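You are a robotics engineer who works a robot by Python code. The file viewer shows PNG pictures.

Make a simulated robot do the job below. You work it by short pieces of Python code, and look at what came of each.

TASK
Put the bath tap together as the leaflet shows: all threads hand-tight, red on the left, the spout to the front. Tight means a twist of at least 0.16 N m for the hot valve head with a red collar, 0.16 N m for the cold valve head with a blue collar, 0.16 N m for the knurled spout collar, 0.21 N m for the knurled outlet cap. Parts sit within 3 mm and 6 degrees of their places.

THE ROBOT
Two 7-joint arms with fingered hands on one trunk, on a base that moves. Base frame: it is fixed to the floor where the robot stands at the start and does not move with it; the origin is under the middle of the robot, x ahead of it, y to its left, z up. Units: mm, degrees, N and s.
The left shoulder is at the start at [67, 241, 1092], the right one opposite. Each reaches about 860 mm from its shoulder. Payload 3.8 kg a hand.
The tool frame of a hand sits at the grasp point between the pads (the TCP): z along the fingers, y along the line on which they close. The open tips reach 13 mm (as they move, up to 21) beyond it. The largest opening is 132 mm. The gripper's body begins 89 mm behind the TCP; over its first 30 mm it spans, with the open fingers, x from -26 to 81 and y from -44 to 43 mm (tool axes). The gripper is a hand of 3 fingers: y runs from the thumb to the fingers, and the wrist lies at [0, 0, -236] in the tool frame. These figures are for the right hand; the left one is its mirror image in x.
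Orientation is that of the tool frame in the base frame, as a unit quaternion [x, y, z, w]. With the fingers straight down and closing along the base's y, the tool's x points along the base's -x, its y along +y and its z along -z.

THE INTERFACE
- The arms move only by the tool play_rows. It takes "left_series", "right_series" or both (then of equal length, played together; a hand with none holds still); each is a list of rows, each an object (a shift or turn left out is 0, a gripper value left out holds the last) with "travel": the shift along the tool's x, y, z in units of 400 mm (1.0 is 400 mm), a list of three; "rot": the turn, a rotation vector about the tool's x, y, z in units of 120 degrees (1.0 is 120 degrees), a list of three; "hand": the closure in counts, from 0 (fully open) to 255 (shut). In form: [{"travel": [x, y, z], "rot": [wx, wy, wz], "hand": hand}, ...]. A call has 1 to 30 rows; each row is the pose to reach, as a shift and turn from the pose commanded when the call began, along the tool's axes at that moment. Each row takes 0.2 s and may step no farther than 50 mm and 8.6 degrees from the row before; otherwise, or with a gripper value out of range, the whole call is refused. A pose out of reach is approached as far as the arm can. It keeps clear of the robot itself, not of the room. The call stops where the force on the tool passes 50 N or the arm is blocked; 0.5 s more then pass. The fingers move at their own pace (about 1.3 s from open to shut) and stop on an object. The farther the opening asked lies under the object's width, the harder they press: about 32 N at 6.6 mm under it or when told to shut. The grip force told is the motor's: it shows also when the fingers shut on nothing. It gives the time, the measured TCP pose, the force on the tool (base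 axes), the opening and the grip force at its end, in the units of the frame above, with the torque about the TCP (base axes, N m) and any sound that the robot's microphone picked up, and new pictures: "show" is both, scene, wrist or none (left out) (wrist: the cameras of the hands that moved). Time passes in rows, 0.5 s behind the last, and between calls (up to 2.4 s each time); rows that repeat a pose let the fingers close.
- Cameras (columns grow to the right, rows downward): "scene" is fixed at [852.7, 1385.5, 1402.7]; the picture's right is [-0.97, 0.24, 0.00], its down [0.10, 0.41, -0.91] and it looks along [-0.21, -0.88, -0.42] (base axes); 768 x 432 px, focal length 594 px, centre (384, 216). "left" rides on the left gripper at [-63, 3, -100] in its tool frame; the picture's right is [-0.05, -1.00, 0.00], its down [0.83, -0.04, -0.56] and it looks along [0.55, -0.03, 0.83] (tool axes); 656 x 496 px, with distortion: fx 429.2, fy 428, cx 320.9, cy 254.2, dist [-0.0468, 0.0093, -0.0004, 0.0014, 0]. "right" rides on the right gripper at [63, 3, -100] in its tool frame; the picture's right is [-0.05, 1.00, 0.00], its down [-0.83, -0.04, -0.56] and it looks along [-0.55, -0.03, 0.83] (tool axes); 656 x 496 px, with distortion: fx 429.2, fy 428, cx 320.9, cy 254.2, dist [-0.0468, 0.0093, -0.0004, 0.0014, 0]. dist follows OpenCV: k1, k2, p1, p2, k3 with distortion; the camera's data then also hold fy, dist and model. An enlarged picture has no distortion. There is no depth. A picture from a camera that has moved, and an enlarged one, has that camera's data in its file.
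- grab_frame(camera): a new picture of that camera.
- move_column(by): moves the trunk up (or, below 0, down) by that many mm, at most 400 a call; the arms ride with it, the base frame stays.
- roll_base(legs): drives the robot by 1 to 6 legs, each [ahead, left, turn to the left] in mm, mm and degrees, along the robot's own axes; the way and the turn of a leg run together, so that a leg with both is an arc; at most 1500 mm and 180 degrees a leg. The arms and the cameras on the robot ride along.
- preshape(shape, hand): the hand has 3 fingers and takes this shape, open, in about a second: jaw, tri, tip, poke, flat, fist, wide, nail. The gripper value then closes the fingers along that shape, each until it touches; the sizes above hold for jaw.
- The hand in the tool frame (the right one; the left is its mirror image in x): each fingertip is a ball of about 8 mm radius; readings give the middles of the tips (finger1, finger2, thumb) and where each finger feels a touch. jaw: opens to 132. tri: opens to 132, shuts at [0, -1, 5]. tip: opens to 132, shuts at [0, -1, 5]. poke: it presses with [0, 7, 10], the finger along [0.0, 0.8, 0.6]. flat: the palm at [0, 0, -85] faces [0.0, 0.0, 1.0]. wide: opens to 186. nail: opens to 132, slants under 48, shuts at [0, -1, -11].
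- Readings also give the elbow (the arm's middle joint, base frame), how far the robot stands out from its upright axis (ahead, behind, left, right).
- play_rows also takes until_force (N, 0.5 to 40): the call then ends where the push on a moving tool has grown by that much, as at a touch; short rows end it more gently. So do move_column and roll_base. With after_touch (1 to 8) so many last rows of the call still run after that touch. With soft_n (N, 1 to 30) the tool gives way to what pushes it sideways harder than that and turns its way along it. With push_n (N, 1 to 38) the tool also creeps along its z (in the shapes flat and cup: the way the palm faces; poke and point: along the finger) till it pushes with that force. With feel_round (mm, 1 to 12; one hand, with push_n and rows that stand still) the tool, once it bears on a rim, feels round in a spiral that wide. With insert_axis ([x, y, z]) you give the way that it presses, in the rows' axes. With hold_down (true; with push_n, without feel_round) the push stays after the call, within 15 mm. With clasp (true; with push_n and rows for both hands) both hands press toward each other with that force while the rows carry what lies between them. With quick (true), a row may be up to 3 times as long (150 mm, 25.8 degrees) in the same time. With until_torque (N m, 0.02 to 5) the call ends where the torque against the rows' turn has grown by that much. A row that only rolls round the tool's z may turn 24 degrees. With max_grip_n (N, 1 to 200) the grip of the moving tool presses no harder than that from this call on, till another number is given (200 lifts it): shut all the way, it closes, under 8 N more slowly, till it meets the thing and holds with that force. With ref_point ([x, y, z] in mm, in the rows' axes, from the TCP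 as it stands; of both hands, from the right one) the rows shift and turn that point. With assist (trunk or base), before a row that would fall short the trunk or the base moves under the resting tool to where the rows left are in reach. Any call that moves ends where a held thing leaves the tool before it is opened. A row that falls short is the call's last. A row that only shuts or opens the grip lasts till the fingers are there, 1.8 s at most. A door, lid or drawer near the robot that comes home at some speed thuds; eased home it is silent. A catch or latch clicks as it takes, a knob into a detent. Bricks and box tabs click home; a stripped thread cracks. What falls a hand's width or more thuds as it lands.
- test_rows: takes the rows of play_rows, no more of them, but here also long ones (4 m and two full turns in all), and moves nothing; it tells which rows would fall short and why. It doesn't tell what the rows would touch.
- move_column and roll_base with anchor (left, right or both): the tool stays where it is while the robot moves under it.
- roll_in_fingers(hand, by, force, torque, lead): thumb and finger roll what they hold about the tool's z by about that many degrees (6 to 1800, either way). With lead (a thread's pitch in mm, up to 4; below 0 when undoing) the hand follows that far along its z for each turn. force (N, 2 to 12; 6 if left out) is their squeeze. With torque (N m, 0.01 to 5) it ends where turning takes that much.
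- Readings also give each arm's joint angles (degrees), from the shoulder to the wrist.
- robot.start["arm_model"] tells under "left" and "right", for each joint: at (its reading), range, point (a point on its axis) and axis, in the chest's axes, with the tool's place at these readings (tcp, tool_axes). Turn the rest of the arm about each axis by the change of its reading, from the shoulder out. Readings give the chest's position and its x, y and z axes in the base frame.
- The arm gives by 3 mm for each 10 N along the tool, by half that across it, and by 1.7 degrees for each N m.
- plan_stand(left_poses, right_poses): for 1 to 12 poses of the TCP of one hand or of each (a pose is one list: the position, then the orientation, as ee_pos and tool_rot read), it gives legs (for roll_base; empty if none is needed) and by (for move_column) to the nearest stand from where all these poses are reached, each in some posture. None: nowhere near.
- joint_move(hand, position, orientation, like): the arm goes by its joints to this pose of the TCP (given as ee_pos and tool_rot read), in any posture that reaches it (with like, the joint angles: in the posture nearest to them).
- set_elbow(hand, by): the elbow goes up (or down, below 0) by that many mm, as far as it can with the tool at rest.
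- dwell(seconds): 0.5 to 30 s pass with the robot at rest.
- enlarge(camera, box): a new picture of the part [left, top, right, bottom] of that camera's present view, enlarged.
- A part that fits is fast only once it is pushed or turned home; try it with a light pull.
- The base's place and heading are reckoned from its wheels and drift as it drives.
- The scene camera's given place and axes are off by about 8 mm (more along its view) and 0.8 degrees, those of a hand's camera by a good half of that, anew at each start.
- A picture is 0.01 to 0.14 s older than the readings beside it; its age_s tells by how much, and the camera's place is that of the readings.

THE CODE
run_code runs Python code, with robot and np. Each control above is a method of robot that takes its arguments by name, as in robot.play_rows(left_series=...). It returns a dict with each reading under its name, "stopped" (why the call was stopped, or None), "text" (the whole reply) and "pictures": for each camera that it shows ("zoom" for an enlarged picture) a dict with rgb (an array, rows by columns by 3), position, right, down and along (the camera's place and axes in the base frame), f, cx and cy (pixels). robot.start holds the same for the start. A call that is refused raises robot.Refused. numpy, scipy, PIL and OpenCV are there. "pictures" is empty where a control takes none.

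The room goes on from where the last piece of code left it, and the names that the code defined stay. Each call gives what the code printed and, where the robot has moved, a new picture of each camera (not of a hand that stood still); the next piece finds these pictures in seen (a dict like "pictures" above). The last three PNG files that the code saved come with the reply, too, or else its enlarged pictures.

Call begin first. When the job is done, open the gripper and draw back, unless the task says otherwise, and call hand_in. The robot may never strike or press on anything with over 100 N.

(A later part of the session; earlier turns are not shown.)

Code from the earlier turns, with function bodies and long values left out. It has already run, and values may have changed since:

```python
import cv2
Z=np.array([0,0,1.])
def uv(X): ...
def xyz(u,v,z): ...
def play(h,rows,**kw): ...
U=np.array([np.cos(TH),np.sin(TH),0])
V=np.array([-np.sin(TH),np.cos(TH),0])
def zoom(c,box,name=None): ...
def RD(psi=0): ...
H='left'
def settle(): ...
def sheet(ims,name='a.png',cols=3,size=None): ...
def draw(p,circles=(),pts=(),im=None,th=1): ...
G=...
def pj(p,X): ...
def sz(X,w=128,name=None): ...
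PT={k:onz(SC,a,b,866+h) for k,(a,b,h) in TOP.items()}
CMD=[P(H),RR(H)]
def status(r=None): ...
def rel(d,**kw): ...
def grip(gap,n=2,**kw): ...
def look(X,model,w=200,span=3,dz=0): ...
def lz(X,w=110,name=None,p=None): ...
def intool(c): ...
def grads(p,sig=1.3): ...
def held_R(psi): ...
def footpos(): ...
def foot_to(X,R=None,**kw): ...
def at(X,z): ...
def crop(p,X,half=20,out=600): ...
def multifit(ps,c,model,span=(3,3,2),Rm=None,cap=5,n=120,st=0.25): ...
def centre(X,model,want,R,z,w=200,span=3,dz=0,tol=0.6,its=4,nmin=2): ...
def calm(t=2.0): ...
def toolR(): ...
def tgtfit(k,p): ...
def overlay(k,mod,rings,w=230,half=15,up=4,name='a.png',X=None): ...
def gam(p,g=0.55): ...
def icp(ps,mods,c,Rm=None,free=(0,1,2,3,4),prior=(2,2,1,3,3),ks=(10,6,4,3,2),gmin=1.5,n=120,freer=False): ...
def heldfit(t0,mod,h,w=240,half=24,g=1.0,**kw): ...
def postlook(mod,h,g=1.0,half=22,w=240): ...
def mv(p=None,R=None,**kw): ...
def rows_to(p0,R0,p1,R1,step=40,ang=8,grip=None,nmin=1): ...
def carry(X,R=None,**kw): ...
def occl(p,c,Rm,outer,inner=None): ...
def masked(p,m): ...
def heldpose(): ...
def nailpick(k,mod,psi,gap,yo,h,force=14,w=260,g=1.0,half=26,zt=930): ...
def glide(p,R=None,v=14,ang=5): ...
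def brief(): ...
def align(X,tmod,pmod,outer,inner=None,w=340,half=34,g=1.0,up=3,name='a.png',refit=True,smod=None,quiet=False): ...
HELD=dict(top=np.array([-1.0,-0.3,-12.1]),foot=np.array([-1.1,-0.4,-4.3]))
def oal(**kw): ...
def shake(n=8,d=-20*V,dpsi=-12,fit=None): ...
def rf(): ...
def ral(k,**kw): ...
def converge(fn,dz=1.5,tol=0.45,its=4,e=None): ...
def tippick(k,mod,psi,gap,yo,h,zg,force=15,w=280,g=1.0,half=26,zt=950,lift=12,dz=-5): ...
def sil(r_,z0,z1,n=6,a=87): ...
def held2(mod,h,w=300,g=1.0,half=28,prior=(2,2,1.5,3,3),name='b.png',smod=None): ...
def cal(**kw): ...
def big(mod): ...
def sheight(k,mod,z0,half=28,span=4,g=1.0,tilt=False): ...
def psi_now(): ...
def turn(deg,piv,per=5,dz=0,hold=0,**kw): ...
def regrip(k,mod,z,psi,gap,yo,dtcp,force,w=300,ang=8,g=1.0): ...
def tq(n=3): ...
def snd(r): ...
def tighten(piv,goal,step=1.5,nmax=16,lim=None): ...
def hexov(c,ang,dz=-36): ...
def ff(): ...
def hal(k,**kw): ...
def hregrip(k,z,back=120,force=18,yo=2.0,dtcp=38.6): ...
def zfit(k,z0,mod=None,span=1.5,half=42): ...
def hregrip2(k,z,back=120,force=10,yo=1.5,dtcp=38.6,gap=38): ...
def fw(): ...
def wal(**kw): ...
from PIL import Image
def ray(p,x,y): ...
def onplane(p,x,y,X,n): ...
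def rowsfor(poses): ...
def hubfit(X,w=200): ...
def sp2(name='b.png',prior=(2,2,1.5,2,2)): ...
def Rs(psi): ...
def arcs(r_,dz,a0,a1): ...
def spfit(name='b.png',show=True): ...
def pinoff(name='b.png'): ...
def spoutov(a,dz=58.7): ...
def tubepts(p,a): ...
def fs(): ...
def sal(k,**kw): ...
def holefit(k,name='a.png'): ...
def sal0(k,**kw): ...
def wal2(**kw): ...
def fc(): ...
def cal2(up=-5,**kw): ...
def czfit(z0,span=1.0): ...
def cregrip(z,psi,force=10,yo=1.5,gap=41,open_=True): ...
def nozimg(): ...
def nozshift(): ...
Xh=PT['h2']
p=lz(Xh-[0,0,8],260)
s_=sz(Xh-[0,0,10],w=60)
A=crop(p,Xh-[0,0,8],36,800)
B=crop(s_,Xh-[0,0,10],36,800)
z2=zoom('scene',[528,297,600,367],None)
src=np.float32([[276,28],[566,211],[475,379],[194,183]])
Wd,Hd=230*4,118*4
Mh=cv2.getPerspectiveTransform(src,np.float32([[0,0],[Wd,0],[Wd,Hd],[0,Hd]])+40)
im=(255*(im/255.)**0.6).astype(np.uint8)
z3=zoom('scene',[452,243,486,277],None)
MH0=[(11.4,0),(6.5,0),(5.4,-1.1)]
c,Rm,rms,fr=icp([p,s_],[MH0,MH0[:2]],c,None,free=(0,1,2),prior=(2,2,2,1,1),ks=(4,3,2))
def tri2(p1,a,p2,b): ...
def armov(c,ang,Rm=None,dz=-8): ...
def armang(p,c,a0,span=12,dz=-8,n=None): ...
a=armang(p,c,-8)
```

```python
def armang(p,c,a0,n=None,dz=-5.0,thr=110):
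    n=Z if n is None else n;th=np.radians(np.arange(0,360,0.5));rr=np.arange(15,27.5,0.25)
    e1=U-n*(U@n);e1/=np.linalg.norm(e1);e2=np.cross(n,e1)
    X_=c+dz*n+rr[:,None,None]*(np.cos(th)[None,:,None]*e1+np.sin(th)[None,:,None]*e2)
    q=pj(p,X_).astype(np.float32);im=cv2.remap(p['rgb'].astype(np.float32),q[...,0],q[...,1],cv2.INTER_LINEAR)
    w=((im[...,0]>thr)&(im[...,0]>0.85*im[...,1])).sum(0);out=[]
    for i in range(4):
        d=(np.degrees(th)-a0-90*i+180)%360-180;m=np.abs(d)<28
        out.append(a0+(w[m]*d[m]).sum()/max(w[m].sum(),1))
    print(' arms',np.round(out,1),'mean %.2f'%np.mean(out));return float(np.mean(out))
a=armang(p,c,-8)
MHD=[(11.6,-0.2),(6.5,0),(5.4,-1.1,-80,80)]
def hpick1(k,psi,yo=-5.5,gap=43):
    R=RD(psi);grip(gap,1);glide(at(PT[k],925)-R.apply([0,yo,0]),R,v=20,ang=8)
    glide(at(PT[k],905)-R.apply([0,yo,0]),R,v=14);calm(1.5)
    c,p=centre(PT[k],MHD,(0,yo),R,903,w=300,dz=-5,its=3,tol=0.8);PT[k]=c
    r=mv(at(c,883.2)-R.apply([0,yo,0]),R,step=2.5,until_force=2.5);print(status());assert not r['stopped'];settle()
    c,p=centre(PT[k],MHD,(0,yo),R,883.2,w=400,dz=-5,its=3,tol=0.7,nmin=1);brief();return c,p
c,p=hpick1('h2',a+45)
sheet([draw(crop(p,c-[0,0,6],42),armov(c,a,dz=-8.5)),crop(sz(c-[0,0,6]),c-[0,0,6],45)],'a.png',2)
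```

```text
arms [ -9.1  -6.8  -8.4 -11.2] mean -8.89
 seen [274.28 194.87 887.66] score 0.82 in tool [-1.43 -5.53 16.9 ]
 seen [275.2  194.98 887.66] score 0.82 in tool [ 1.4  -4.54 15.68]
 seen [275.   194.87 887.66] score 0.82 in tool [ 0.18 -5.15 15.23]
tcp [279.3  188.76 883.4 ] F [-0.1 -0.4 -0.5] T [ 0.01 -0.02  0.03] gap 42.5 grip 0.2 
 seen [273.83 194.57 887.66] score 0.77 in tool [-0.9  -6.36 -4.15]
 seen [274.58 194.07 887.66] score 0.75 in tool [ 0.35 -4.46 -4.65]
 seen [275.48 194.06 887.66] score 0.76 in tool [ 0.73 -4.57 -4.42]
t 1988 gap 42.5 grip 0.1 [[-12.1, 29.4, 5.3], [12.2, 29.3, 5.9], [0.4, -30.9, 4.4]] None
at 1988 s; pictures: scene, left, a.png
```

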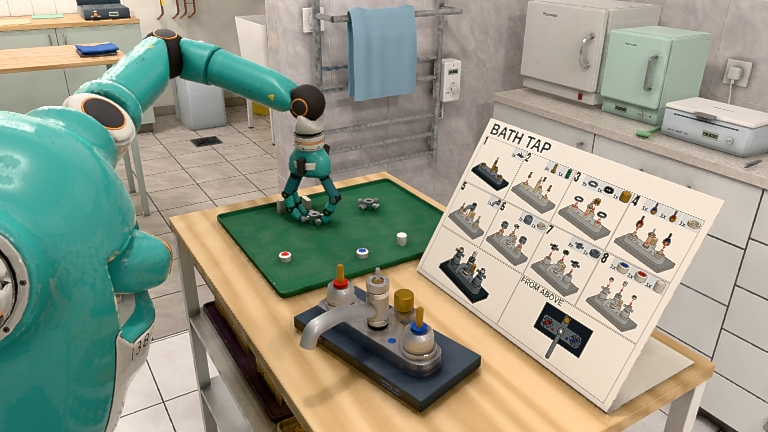

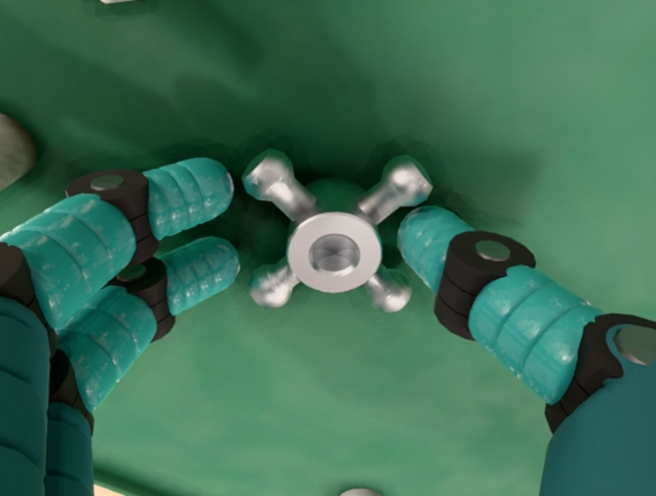

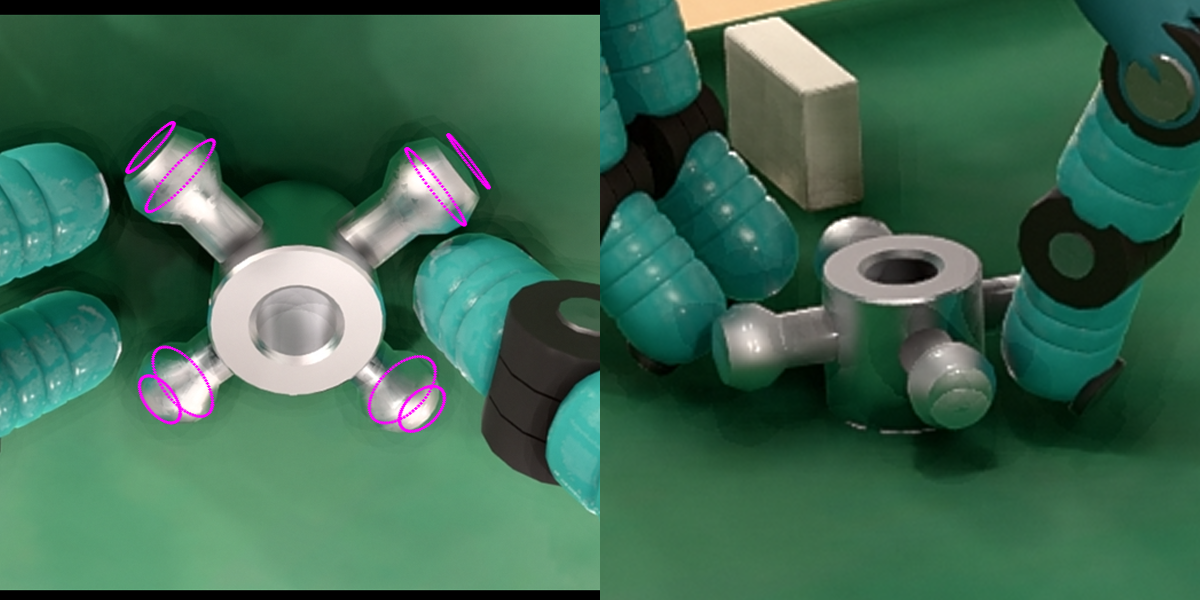

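```python
t0=intool(c)
r=play(H,[{'hand':255}]*4,max_grip_n=14);print(status());brief()
r=rel([0,0,10],step=2.5);print(status());brief()
MHD2=[(11.6,-0.2),(6.5,0),(5.4,-1.1,-80,80),(11.8,-22,-28,28)]
SHD=[(11.6,-0.2),(6.5,0),(11.8,-22,-70,70)]
top,foot,im,ov=heldfit(t0,MHD2,22.3,w=400,half=42,prior=(2,2,0.5,3,3));HELD.update(top=top,foot=foot)
def fh():
    t,f=held2(MHD2,22.3,w=400,half=40,smod=SHD,prior=(2,2,1.5,3,3));HELD.update(top=t,foot=f)
    tp,Rm=heldpose();a=armang(lz(tp-[0,0,6],400),tp,psi_now()-45,n=Rm[:,2]);print(' arms - psi %.2f'%(a-psi_now()));return a-psi_now()
da=fh()
```

```text
tcp [277.61 190.05 882.2 ] F [-0.2 -0.2 -0.4] T [-0.01  0.01  0.01] gap 28.5 grip 9.7 
t 1990 gap 28.5 grip 9.7 [[-11.7, 24.7, 5.6], [11.5, 22.5, 4.5], [0.8, -23.6, 4.0]] [[-12.5, 19.1, 4.6], [14.9, 18.0, 4.9], [1.0, -16.5, 4.2]]
tcp [276.79 190.11 893.5 ] F [-0.6  0.5 -1.6] T [-0.03  0.01 -0.01] gap 28.8 grip 13.9 
t 1991 gap 28.8 grip 13.9 [[-11.7, 24.7, 5.6], [11.5, 22.5, 4.5], [-0.2, -22.2, 4.1]] [[-13.1, 18.7, 6.0], [14.5, 17.2, 5.2], [1.3, -17.9, 3.7]]
held top [ 0.43 -4.19 -4.93] foot [ 1.2  -4.17 17.36] lean 2.0 rms 0.64 found 0.94
held2 top [-0.01 -4.24 -5.45] foot [ 0.94 -3.98 16.83] world lean [-1.95 -0.97] rms 0.74 found 0.86
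 arms [ -8.2  -8.4  -5.3 -12.3] mean -8.56
 arms - psi -44.71
at 1991 s; pictures: scene, left, b.png
```

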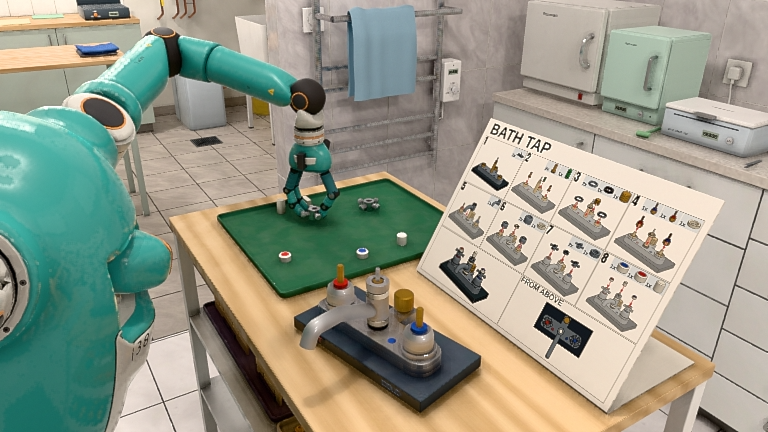

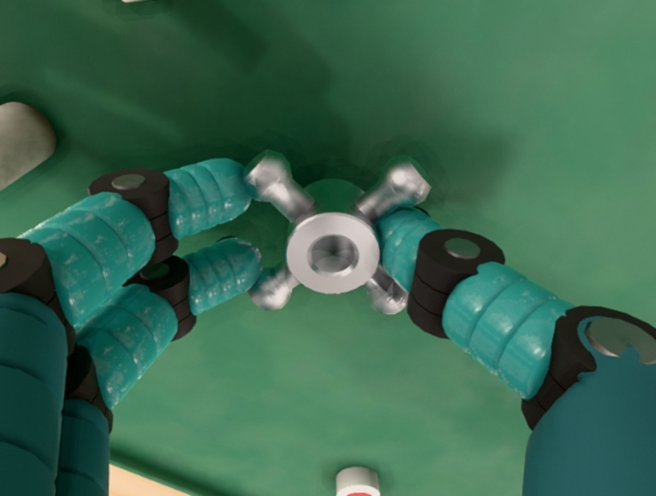

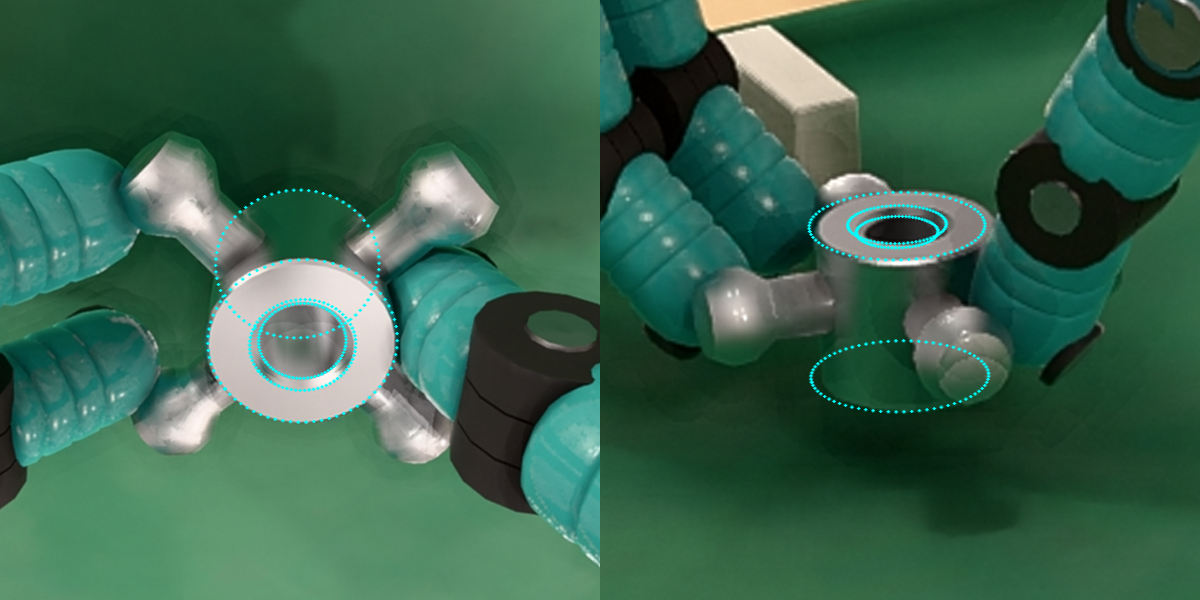

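```python
glide(CMD[0]+15*V,v=8)
shake(8,d=25*V,dpsi=12,fit=fh)
```

```text
t 1994 gap 29.7 grip 14.2 [[-11.7, 24.7, 5.6], [11.3, 21.6, 5.5], [-0.2, -22.2, 4.1]] [[-11.9, 18.8, 5.0], [14.8, 18.9, 5.3], [0.6, -17.0, 3.6]]
t 1995 gap 29.7 grip 14.1 [[-11.7, 24.7, 5.6], [11.3, 21.6, 5.5], [-0.2, -22.2, 4.1]] [[-12.8, 18.3, 5.0], [14.4, 18.2, 5.2], [1.5, -16.4, 4.2]]
held2 top [ 0.93 -4.35 -4.66] foot [ 1.27 -4.48 17.64] world lean [-0.17 -0.85] rms 0.55 found 0.85
 arms [ -8.   -9.7  -3.8 -12.8] mean -8.58
 arms - psi -44.74
t 1996 gap 29.7 grip 14.2 [[-11.7, 24.7, 5.6], [11.3, 21.6, 5.5], [-0.2, -22.2, 4.1]] [[-12.5, 18.7, 4.9], [15.3, 17.4, 4.5], [1.5, -16.2, 4.3]]
t 1997 gap 29.7 grip 14.2 [[-11.7, 24.7, 5.6], [11.3, 21.6, 5.5], [-0.2, -22.2, 4.1]] [[-13.0, 19.4, 5.3], [14.7, 18.1, 4.5], [1.4, -17.1, 4.5]]
held2 top [ 1.13 -4.35 -4.37] foot [ 1.41 -4.46 17.93] world lean [-0.1  -0.71] rms 0.62 found 0.84
 arms [ -7.8  -9.9  -3.9 -12.7] mean -8.57
 arms - psi -44.73
t 1999 gap 29.7 grip 13.5 [[-11.7, 24.7, 5.6], [11.3, 21.6, 5.5], [-0.2, -22.2, 4.1]] [[-13.0, 18.5, 4.9], [15.0, 17.6, 4.5], [1.8, -16.8, 3.8]]
t 2000 gap 29.7 grip 13.6 [[-11.7, 24.7, 5.6], [11.3, 21.6, 5.5], [-0.2, -22.2, 4.1]] [[-13.3, 18.8, 4.6], [15.0, 17.3, 5.3], [0.6, -16.7, 2.7]]
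held2 top [ 0.37 -4.34 -5.33] foot [ 0.99 -4.38 16.96] world lean [-0.89 -1.08] rms 0.66 found 0.87
 arms [ -8.3  -9.5  -4.4 -12.5] mean -8.66
 arms - psi -44.80
t 2001 gap 29.7 grip 14.4 [[-11.7, 24.7, 5.6], [11.3, 21.6, 5.5], [-0.2, -22.2, 4.1]] [[-12.9, 18.7, 5.0], [14.3, 18.5, 5.1], [1.3, -15.9, 3.9]]
t 2002 gap 29.7 grip 14.2 [[-11.7, 24.7, 5.6], [11.3, 21.6, 5.5], [-0.2, -22.2, 4.1]] [[-12.8, 19.1, 5.4], [15.1, 17.4, 5.6], [1.1, -17.2, 3.8]]
held2 top [ 0.68 -4.35 -5.02] foot [ 1.1  -4.49 17.28] world lean [-0.26 -0.91] rms 0.55 found 0.83
 arms [ -7.9  -9.6  -4.  -12.6] mean -8.49
 arms - psi -44.70
at 2002 s; pictures: scene, left, b.png
```

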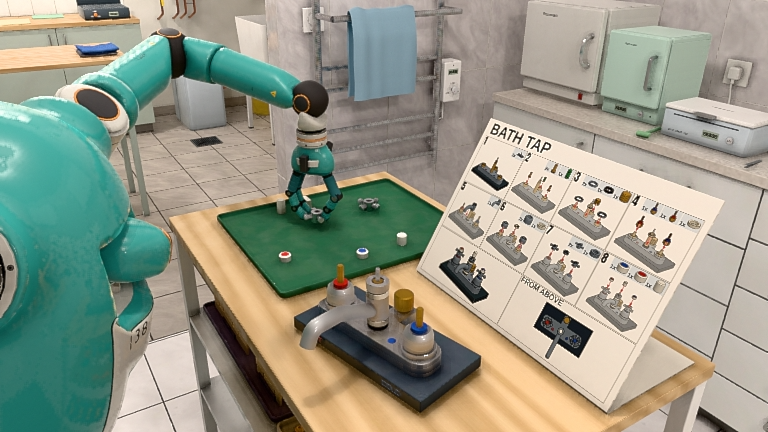

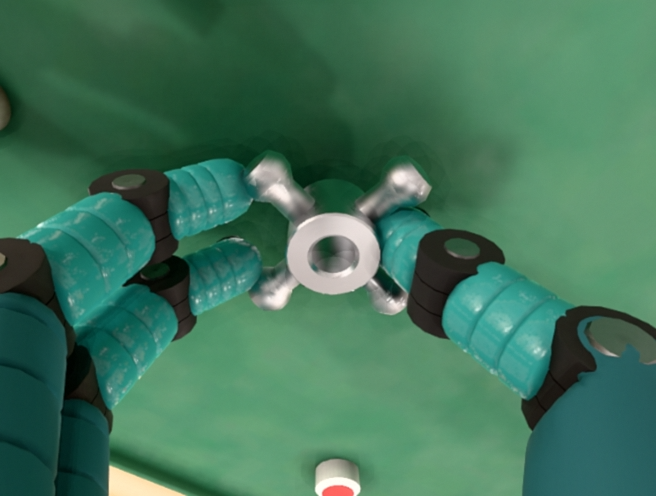

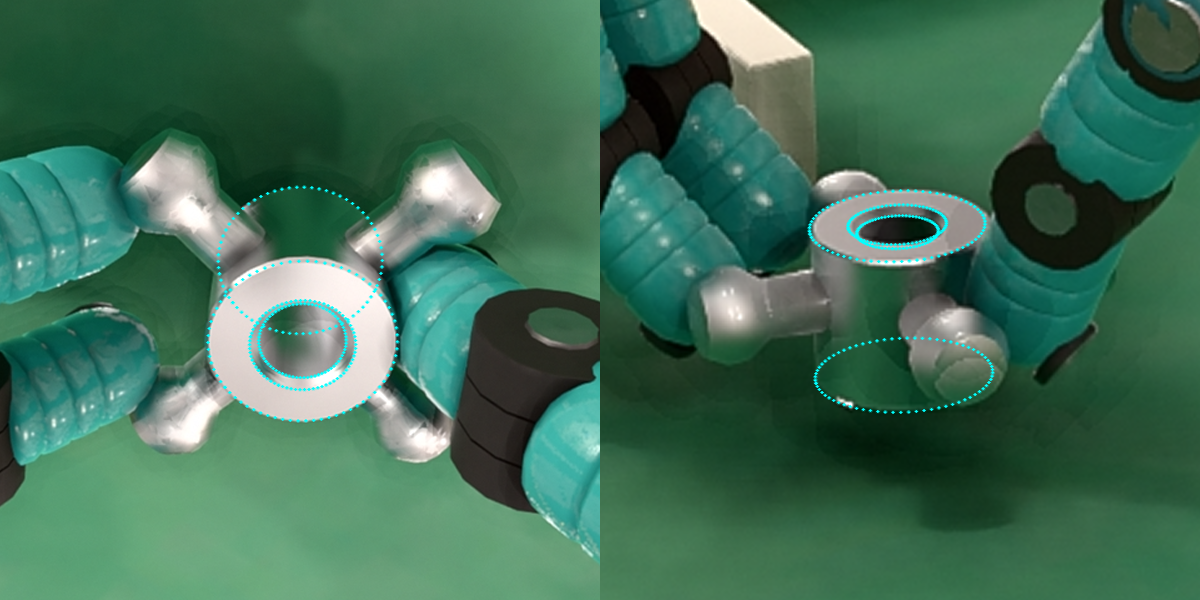

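```python
PSH=13.55+44.7
carry(at(footpos(),905),v=10)
carry(xyz(340,400,915),held_R(50),v=14);brief()
carry(xyz(385,480,983),held_R(PSH),v=14);brief()
carry(at(G['hot'],981),held_R(PSH),v=12);calm(2);brief()
def fh2():
    t,f=held2(MHD2,22.3,w=400,half=36,smod=SHD+sil(11.8,-16,-21,3),prior=(2,2,1.5,2,2));HELD.update(top=t,foot=f)
fh2();foot_to(at(G['hot'],979),held_R(PSH));settle()
THEAD3=[(3.7,0),(11,-28,-150,150),(11,-32,-70,70)]+sil(4.9,-3,-24,8)
def hdal(k,**kw): return align(G[k+'head'],THEAD3,MHD2,[(11.8,0),(11.8,-22.3)],None,w=400,half=38,up=0,smod=SHD+sil(11.8,-16,-21,3),**kw)
e=hdal('hot')
```

```text
t 2008 gap 29.1 grip 14.1 [[-11.7, 24.7, 5.6], [11.3, 21.6, 5.5], [0.3, -22.3, 3.9]] [[-13.0, 19.2, 5.3], [14.1, 18.2, 4.6], [0.3, -17.8, 4.3]]
t 2011 gap 29.1 grip 14.1 [[-11.7, 24.7, 5.6], [11.3, 21.6, 5.5], [-0.2, -21.8, 4.0]] [[-13.1, 19.3, 4.7], [15.1, 17.9, 4.5], [0.8, -16.8, 4.0]]
t 2015 gap 29.1 grip 12.9 [[-11.7, 24.7, 5.6], [11.3, 21.6, 5.5], [-0.2, -21.8, 4.0]] [[-14.2, 18.9, 4.9], [14.7, 17.7, 3.8], [0.9, -16.8, 3.5]]
held2 top [ 0.32 -4.76 -5.17] foot [ 1.25 -4.52 17.11] world lean [-1.43 -0.66] rms 0.74 found 0.86
 in hand: shift [ 0.05  0.23 -0.02] rms 0.71 found 0.87
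 hand offset by the target [-1.16  1.02  0.  ] rms 0.51 found 0.37
 foot-target: model [-0.45 -0.73  3.67] left [-0.94  0.08  3.7 ] both [-0.82  0.    3.75] rms 0.65 found 0.89
at 2017 s; pictures: scene, left, b.png, a.png
```

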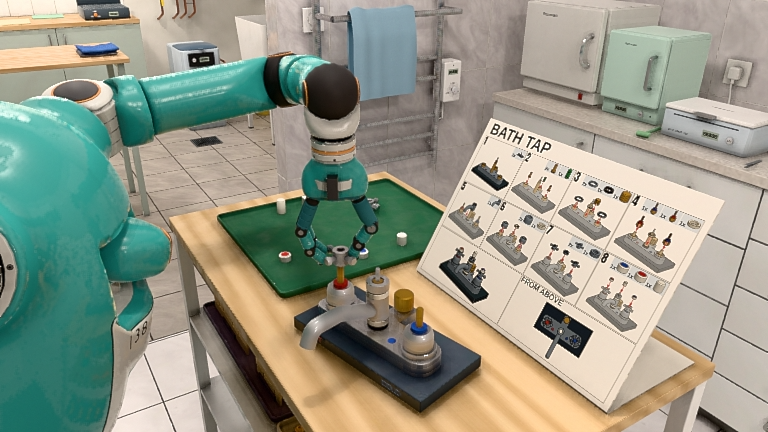

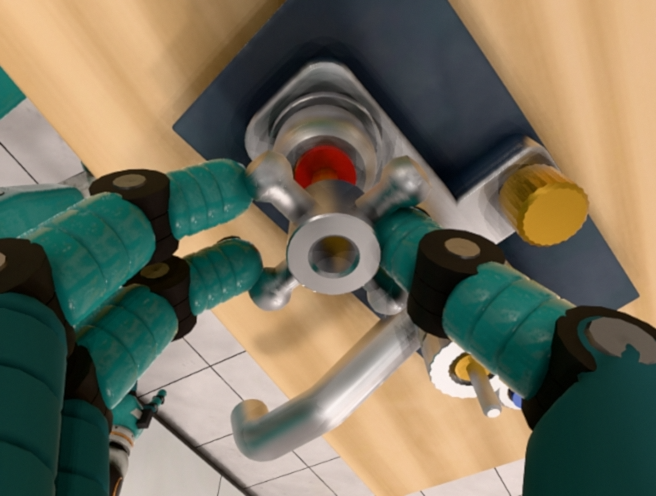

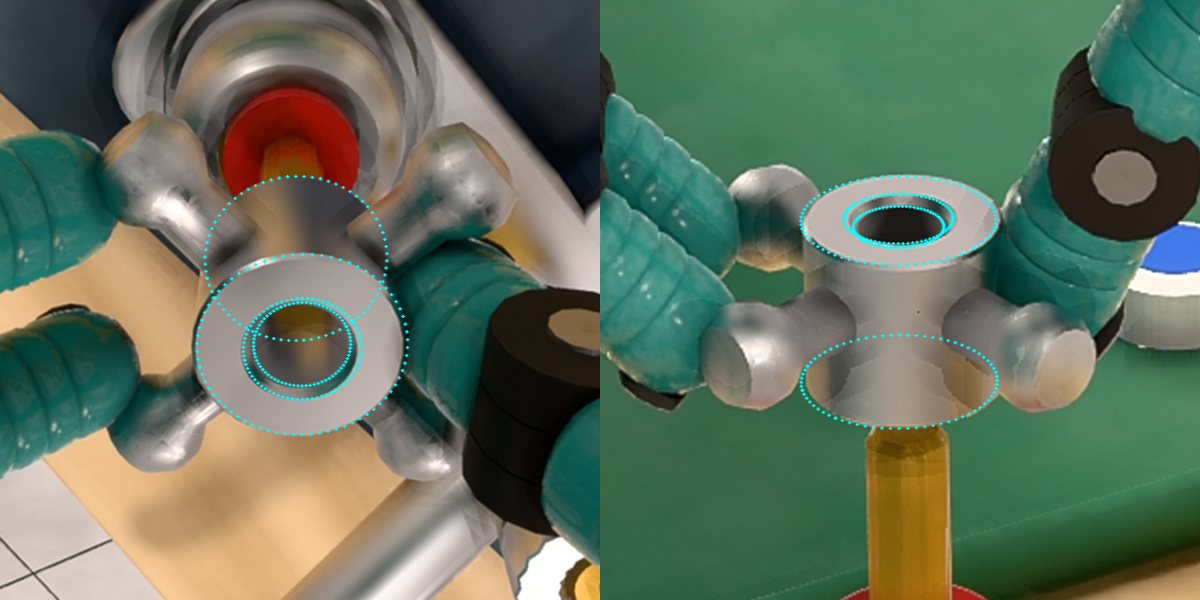

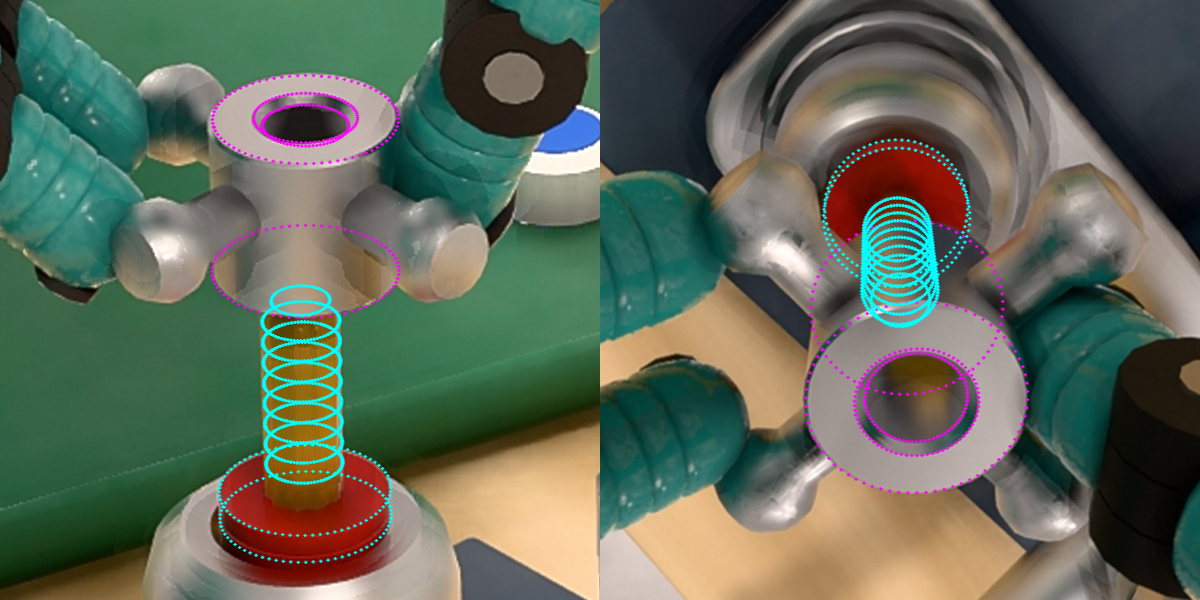

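```python
THEAD3=[(3.7,0),(11,-28,-150,150),(11,-32,-70,70)]
def conv2(fn,e,dz,tol=0.5,its=3,g=0.65):
    for i in range(its):
        if np.linalg.norm(e[:2])<tol: break
        rel([-g*e[0],-g*e[1],dz-e[2]]);settle();e=fn()
    return e
e=conv2(lambda:hdal('hot',quiet=True),e,2.5)
z0=CMD[0][2];e0=e[2]
r=rel([0,0,-(e[2]+31)],step=1.2,until_force=3);print(status(),'foot about %.1f below the stem top'%(z0-CMD[0][2]-e0));print(tq(2));brief()
X=at(G['hot'],962)
sheet([crop(sz(X),X,42),crop(lz(X,420),X,42)],'a.png',2)
```

```text
foot-target: model [-0.04 -0.32  2.5 ] left [0.06 0.78 2.52] both [0.17 0.45 2.86] rms 0.64 found 0.89
tcp [402.25 543.09 962.4 ] F [-0.2  0.4  1.6] T [ 0.03 -0.01 -0.01] gap 29.7 grip 14.5 STOP: stopped in row 30 (left hand): the force on the tool changed by as much as was asked; the commanded pose now lies on the row's line, as far along as the tool got foot about 29.4 below the stem top
(array([ 0.01, -0.01,  0.01]), array([ 0.5 , -0.25,  1.05]))
t 2025 gap 29.7 grip 14.1 [[-12.1, 24.4, 3.7], [11.3, 21.6, 5.5], [0.5, -22.4, 4.1]] [[-13.4, 17.8, 5.2], [15.2, 17.9, 3.8], [0.0, -16.8, 3.9]]
at 2025 s; pictures: scene, left, a.png
```

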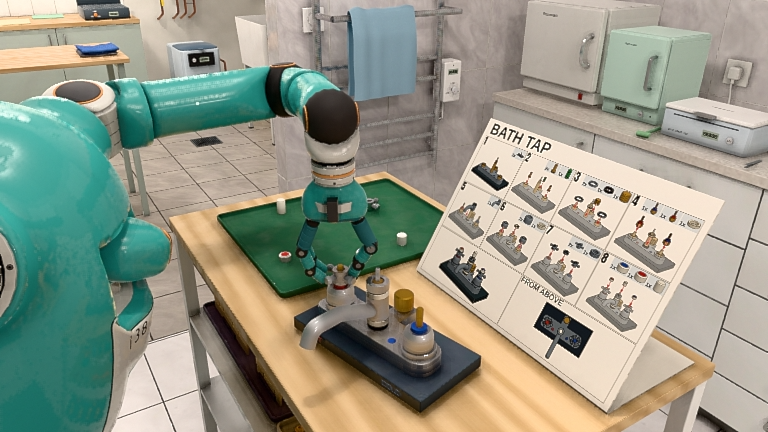

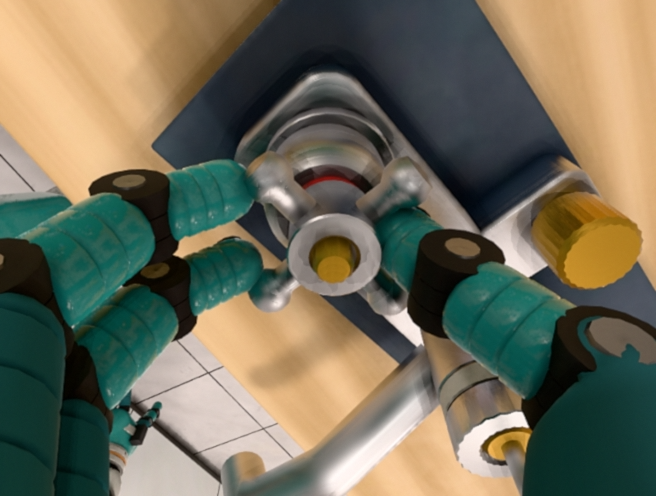

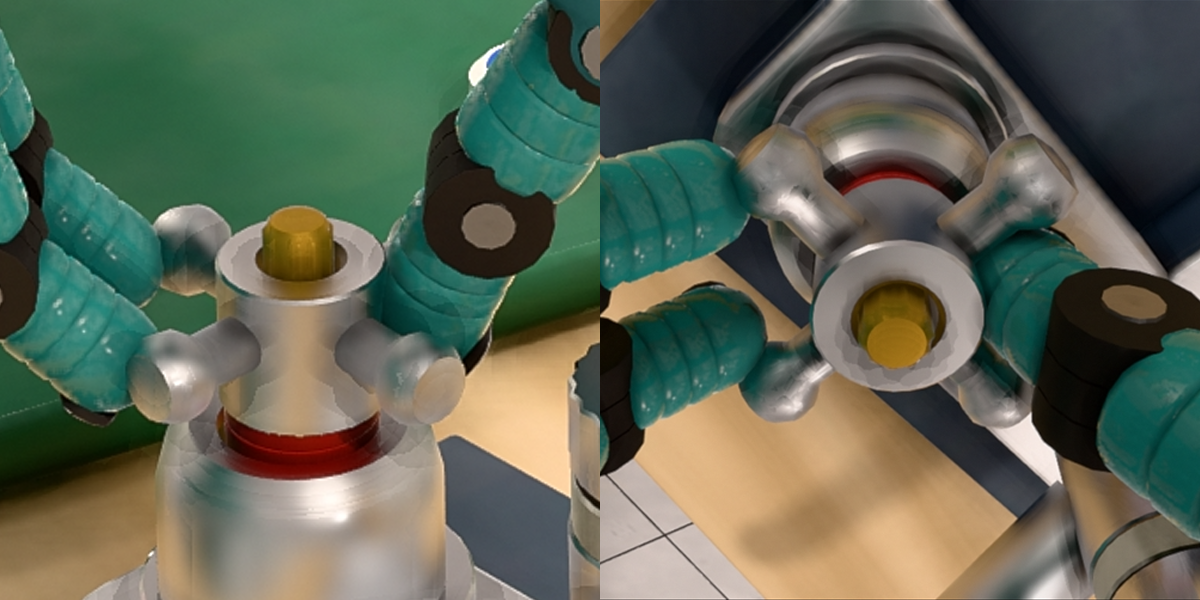

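```python
def hcheck(k,a=13.55,left=True):
    X=at(G[k],969.4);s_=sz(X-[0,0,8],w=80)
    c,Rm,rms,fr=icp([s_],[[(11.6,-0.2,-130,130),(6.5,0,-110,110),(11.8,-22,-60,60)]],X,None,prior=(0.4,0.4,2,1.5,1.5),ks=(6,4,3,2))
    print(' handle top',uv(c)-uv(G[k])+[0,0,G[k][2]],'lean',np.degrees([Rm[:,2]@U,Rm[:,2]@V]),'rms %.2f found %.2f'%(rms,fr))
    return c,draw(crop(s_,c-[0,0,8],36),armov(c,a,Rm,dz=-8.5)+[(c,11.6,None,Rm)])
c,i0=hcheck('hot')
r=mv(nmin=8,hold=0,push_n=7);print(status(),snd(r));c,i1=hcheck('hot')
r=rel([0,0,5],step=0.7,until_force=9.5);print(status(),snd(r));print(tq(2));c,i2=hcheck('hot')
sheet([i0,i1,i2],'a.png',3)
```

```text
handle top [ -2.6   -4.36 965.92] lean [-0.41  0.26] rms 0.36 found 0.92
tcp [402.47 543.76 962.3 ] F [-0.1 -1.7  5.8] T [ 0.04 -0.02 -0.02] gap 29.7 grip 13.9  []
 handle top [ -2.64  -4.43 965.83] lean [-0.42 -0.18] rms 0.38 found 0.92
tcp [401.49 543.02 965.3 ] F [ 0.6 -0.1 -1.7] T [ 0.03 -0.02 -0.04] gap 29.4 grip 14.5  []
(array([0., 0., 0.]), array([ 2.1 , -0.75, -1.2 ]))
 handle top [ -0.21   0.11 970.05] lean [-1.86 -5.01] rms 0.73 found 0.73
at 2030 s; pictures: scene, a.png
```

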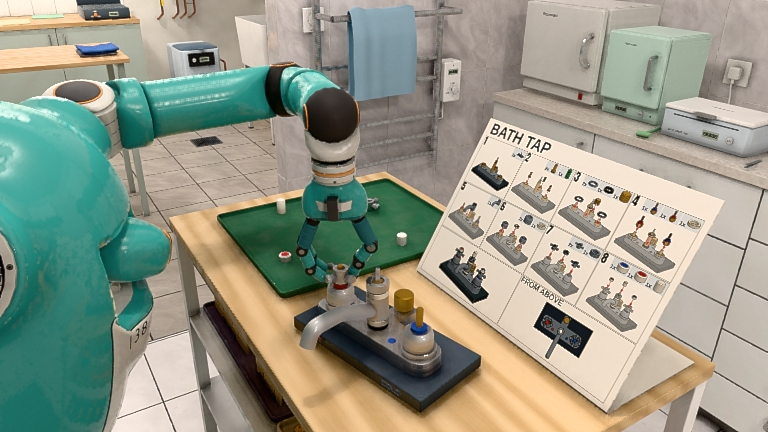

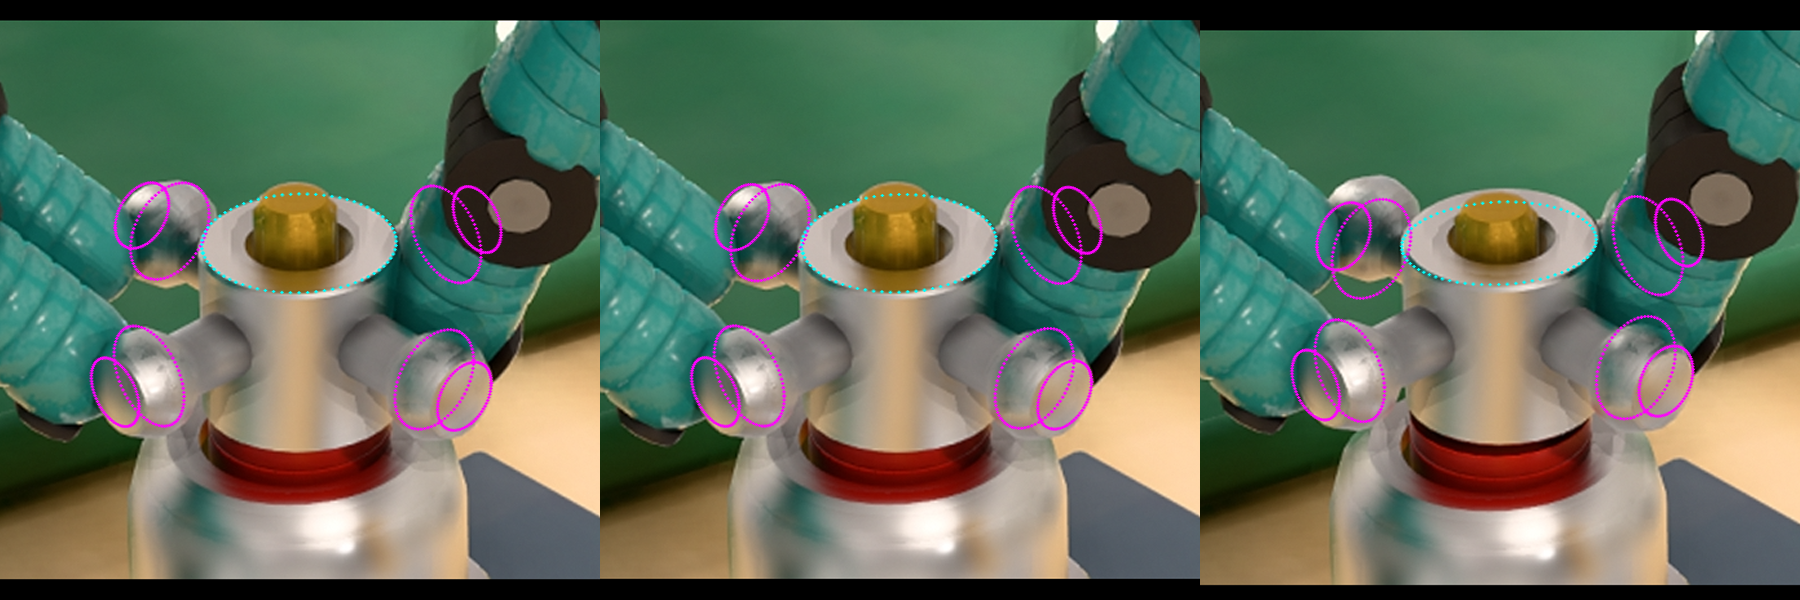

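```python
def hcheck(k,a=13.55,z0=969.2):
    X=at(G[k],z0);s_=sz(X-[0,0,8],w=80);m=[(11.5,-0.2,-130,130),(6.5,0,-110,110),(11.7,-22,-60,60)]
    c,Rm,rms,fr=icp([s_],[m],X,None,free=(2,),prior=(0.4,0.4,2,1.5,1.5),ks=(8,6,4,3,2))
    print(' handle top z %.2f'%c[2],'rms %.2f found %.2f'%(rms,fr))
    return c,draw(crop(s_,c-[0,0,8],36),armov(c,a,Rm,dz=-8.5)+[(c,11.6,None,Rm)])
mv(CMD[0]+np.array([0.4,-0.1,0]),contact=True)
r=rel([0,0,-7],step=0.8,until_force=3);print(status());r=mv(nmin=4,hold=0,push_n=3);print(status())
r=grip(40,4);print(status(),snd(r));calm(0.5)
mv(CMD[0]+[0,0,22],step=2.5,until_force=3);print(status());glide(at(CMD[0],1000),v=10)
c,i0=hcheck('hot');p=lz(c-[0,0,6],300)
sheet([i0,draw(crop(p,c-[0,0,6],36),armov(c,13.55,dz=-8.5)+[(c,11.6)])],'a.png',2)
```

```text
tcp [402.03 542.43 962.3 ] F [ 0.9 -0.3  1.2] T [-0.01  0.02  0.02] gap 29.4 grip 13.9 STOP: stopped in row 6 (left hand): the force on the tool changed by as much as was asked; the commanded pose now lies on the row's line, as far along as the tool got
tcp [402.44 542.71 962.6 ] F [-0.7  0.4  1.6] T [0.02 0.05 0.  ] gap 29.4 grip 14.2 
tcp [401.18 543.02 960.9 ] F [ 0.1 -0.4  0.5] T [0.01 0.01 0.03] gap 38.1 grip 0.1  []
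tcp [402.73 542.3  982.1 ] F [-0.4  0.3  0.8] T [ 0.04  0.01 -0.02] gap 38.3 grip 0.0 
 handle top z 969.16 rms 0.77 found 0.99
at 2039 s; pictures: scene, left, a.png
```

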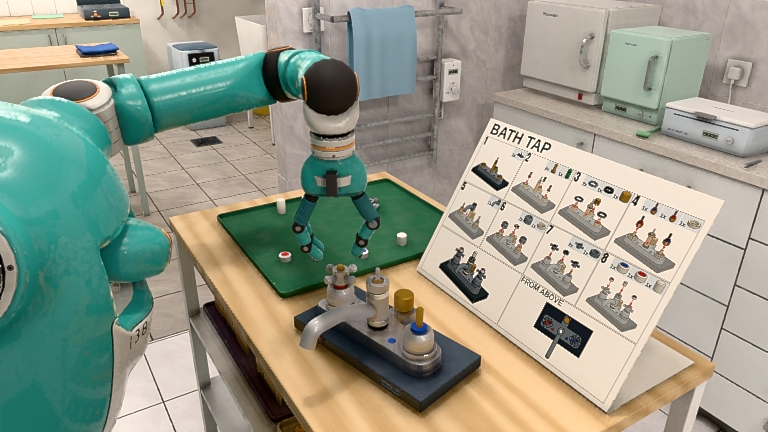

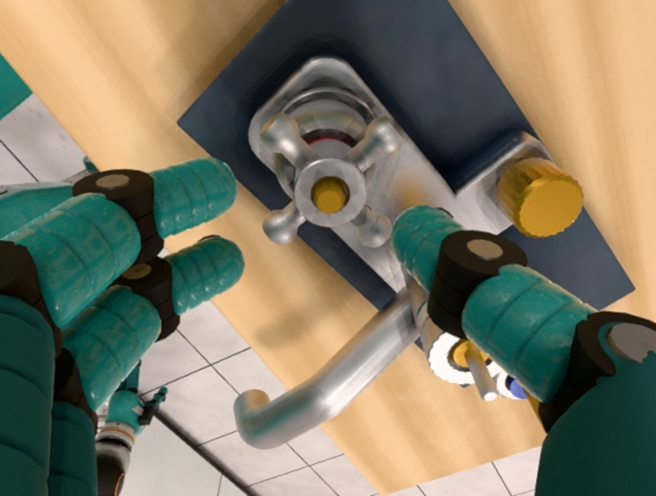

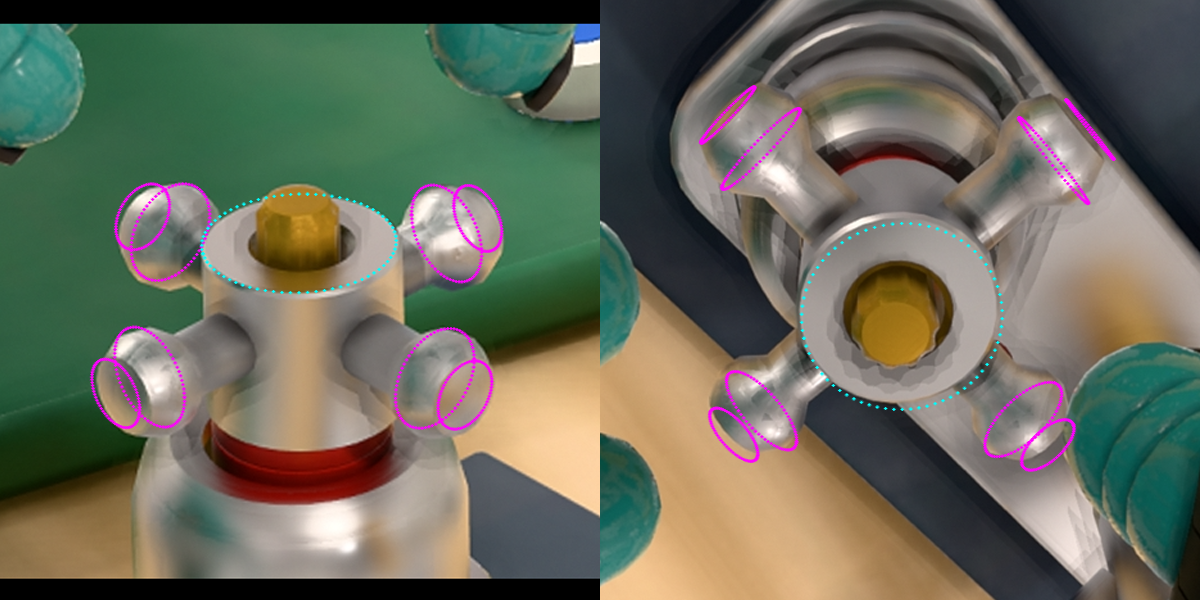

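```python
glide(xyz(350,440,990),RD(40),v=25);R=RD(-25)
glide(xyz(200,260,950),RD(0),v=25);glide(at(PT['h1'],925)+10*U,R,v=25);calm(1.5)
X=at(PT['h1'],887.7);c,sc,p=look(X,MHD,280,3,-8);PT['h1']=c;print(uv(c),sc)
a=armang(p,c,20);a=armang(p,c,a)
sheet([draw(crop(p,c-[0,0,8],36),armov(c,a,dz=-8.5))],'a.png',1)
```

```text
[141.81 193.96 887.7 ] 0.7821237668743725
 arms [21.1 20.5 17.3 17.7] mean 19.14
 arms [21.1 20.5 17.3 17.7] mean 19.14
at 2048 s; pictures: scene, left, a.png
```

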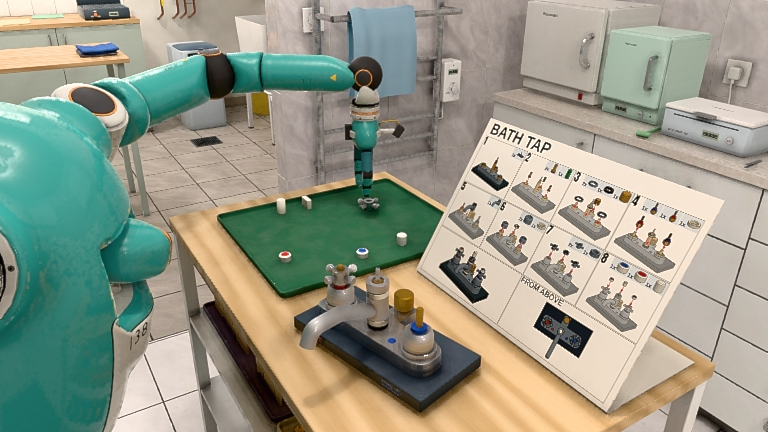

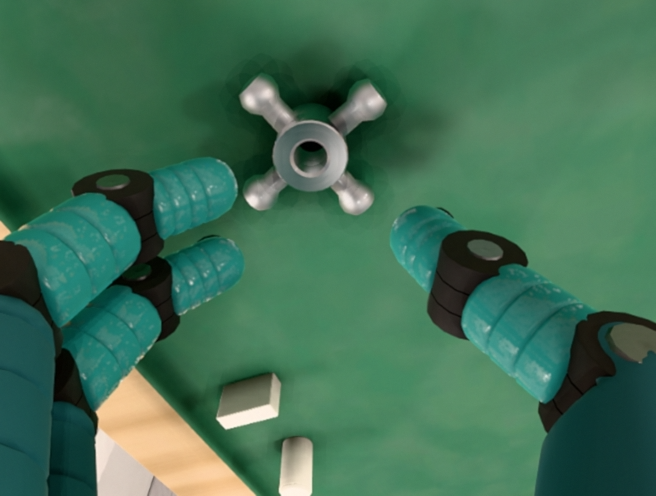

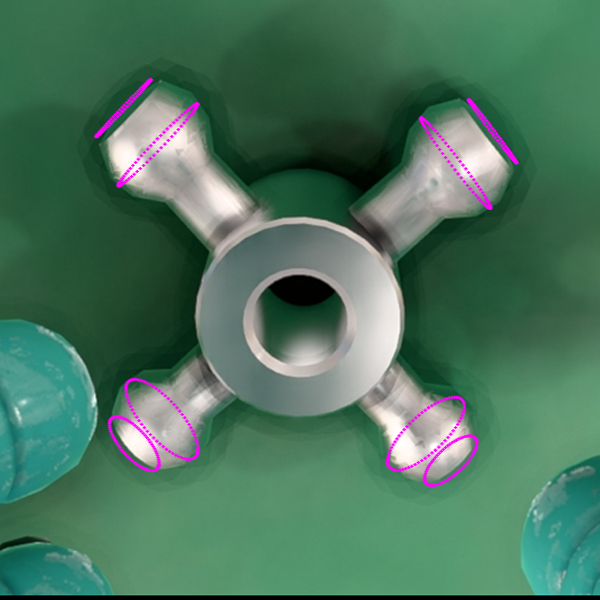

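```python
c,p=hpick1('h1',a+45,yo=-5.0)
t0=intool(c)
r=play(H,[{'hand':255}]*4,max_grip_n=14);print(status());brief()
r=rel([0,0,10],step=2.5);print(status());brief()
top,foot,im,ov=heldfit(t0,MHD2,22.3,w=400,half=42,prior=(2,2,0.5,3,3));HELD.update(top=top,foot=foot)
da=fh();shake(6,d=25*V,dpsi=-12,fit=fh);da=fh()
```

```text
seen [142.93 193.91 887.7 ] score 0.83 in tool [-0.33 -3.33 17.76]
 seen [142.96 193.99 887.7 ] score 0.85 in tool [-0.2  -5.21 14.68]
tcp [148.9  190.98 882.  ] F [ 0.1 -0.9 -0.2] T [ 0.   -0.02  0.02] gap 41.7 grip 0.0 
 seen [142.12 193.56 887.7 ] score 0.83 in tool [-0.82 -6.   -5.1 ]
 seen [142.61 193.71 887.7 ] score 0.83 in tool [ 0.08 -4.67 -4.19]
t 2058 gap 41.7 grip 0.1 [[-11.6, 28.9, 5.7], [11.8, 29.5, 5.5], [-0.4, -29.9, 3.9]] None
tcp [147.64 190.97 883.6 ] F [0.6 0.8 0.6] T [0.01 0.04 0.01] gap 29.5 grip 13.9 
t 2060 gap 29.5 grip 13.9 [[-12.3, 23.2, 5.5], [12.5, 23.6, 5.3], [0.6, -22.0, 4.9]] [[-13.5, 18.0, 4.9], [12.8, 18.3, 4.9], [1.9, -16.4, 4.0]]
tcp [145.81 189.57 893.8 ] F [ 0.7  0.4 -0.5] T [ 0.03 -0.01 -0.01] gap 29.5 grip 13.8 
t 2061 gap 29.5 grip 13.8 [[-12.3, 23.2, 5.5], [12.5, 23.6, 5.3], [0.6, -22.0, 4.9]] [[-13.1, 18.3, 5.5], [13.3, 18.3, 4.9], [1.0, -17.8, 3.7]]
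held top [ 0.16 -4.32 -4.46] foot [ 0.18 -4.61 17.84] lean 0.7 rms 0.49 found 0.84
held2 top [-0.04 -4.33 -4.81] foot [-0.03 -4.8  17.49] world lean [ 0.94 -0.56] rms 0.59 found 0.88
 arms [18.7 16.9 22.9 14.6] mean 18.26
 arms - psi -45.89
t 2062 gap 29.5 grip 13.9 [[-12.3, 23.2, 5.5], [12.5, 23.6, 5.3], [0.6, -22.0, 4.9]] [[-13.1, 18.3, 4.5], [13.1, 17.9, 5.1], [1.2, -17.0, 4.1]]
t 2063 gap 29.5 grip 14.0 [[-12.3, 23.2, 5.5], [12.5, 23.6, 5.3], [0.6, -22.0, 4.9]] [[-12.6, 18.3, 4.8], [13.3, 17.9, 4.6], [0.9, -16.9, 4.7]]
held2 top [-0.16 -4.31 -4.97] foot [-0.12 -4.82 17.33] world lean [ 0.98 -0.62] rms 0.62 found 0.88
 arms [18.5 16.9 23.2 14.5] mean 18.28
 arms - psi -45.87
t 2065 gap 29.5 grip 14.4 [[-12.3, 23.2, 5.5], [12.5, 23.6, 5.3], [0.6, -22.0, 4.9]] [[-13.1, 18.1, 5.4], [13.4, 17.7, 4.8], [1.1, -16.8, 4.0]]
t 2066 gap 29.5 grip 14.9 [[-12.3, 23.2, 5.5], [12.5, 23.6, 5.3], [0.6, -22.0, 4.9]] [[-13.6, 17.5, 4.7], [12.7, 19.3, 5.1], [1.0, -16.7, 3.8]]
held2 top [ 0.03 -4.32 -4.71] foot [ 0.   -4.84 17.58] world lean [ 1.09 -0.49] rms 0.55 found 0.85
 arms [18.9 16.8 22.8 14.8] mean 18.29
 arms - psi -45.86
t 2067 gap 29.5 grip 14.5 [[-12.3, 23.2, 5.5], [12.5, 23.6, 5.3], [0.6, -22.0, 4.9]] [[-13.5, 18.4, 4.5], [13.4, 18.5, 4.9], [1.1, -17.5, 4.6]]
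t 2068 gap 29.5 grip 14.2 [[-12.3, 23.2, 5.5], [12.5, 23.6, 5.3], [0.6, -22.0, 4.9]] [[-13.6, 17.9, 5.7], [13.0, 18.3, 4.8], [1.5, -16.5, 3.8]]
held2 top [ 0.14 -4.35 -4.54] foot [ 0.14 -4.8  17.75] world lean [ 1.03 -0.51] rms 0.64 found 0.85
 arms [18.6 16.7 22.7 14.8] mean 18.22
 arms - psi -45.83
held2 top [ 0.16 -4.35 -4.52] foot [ 0.14 -4.79 17.77] world lean [ 1.03 -0.47] rms 0.64 found 0.85
 arms [18.6 16.6 22.8 14.7] mean 18.18
 arms - psi -45.87
at 2068 s; pictures: scene, left, b.png
```

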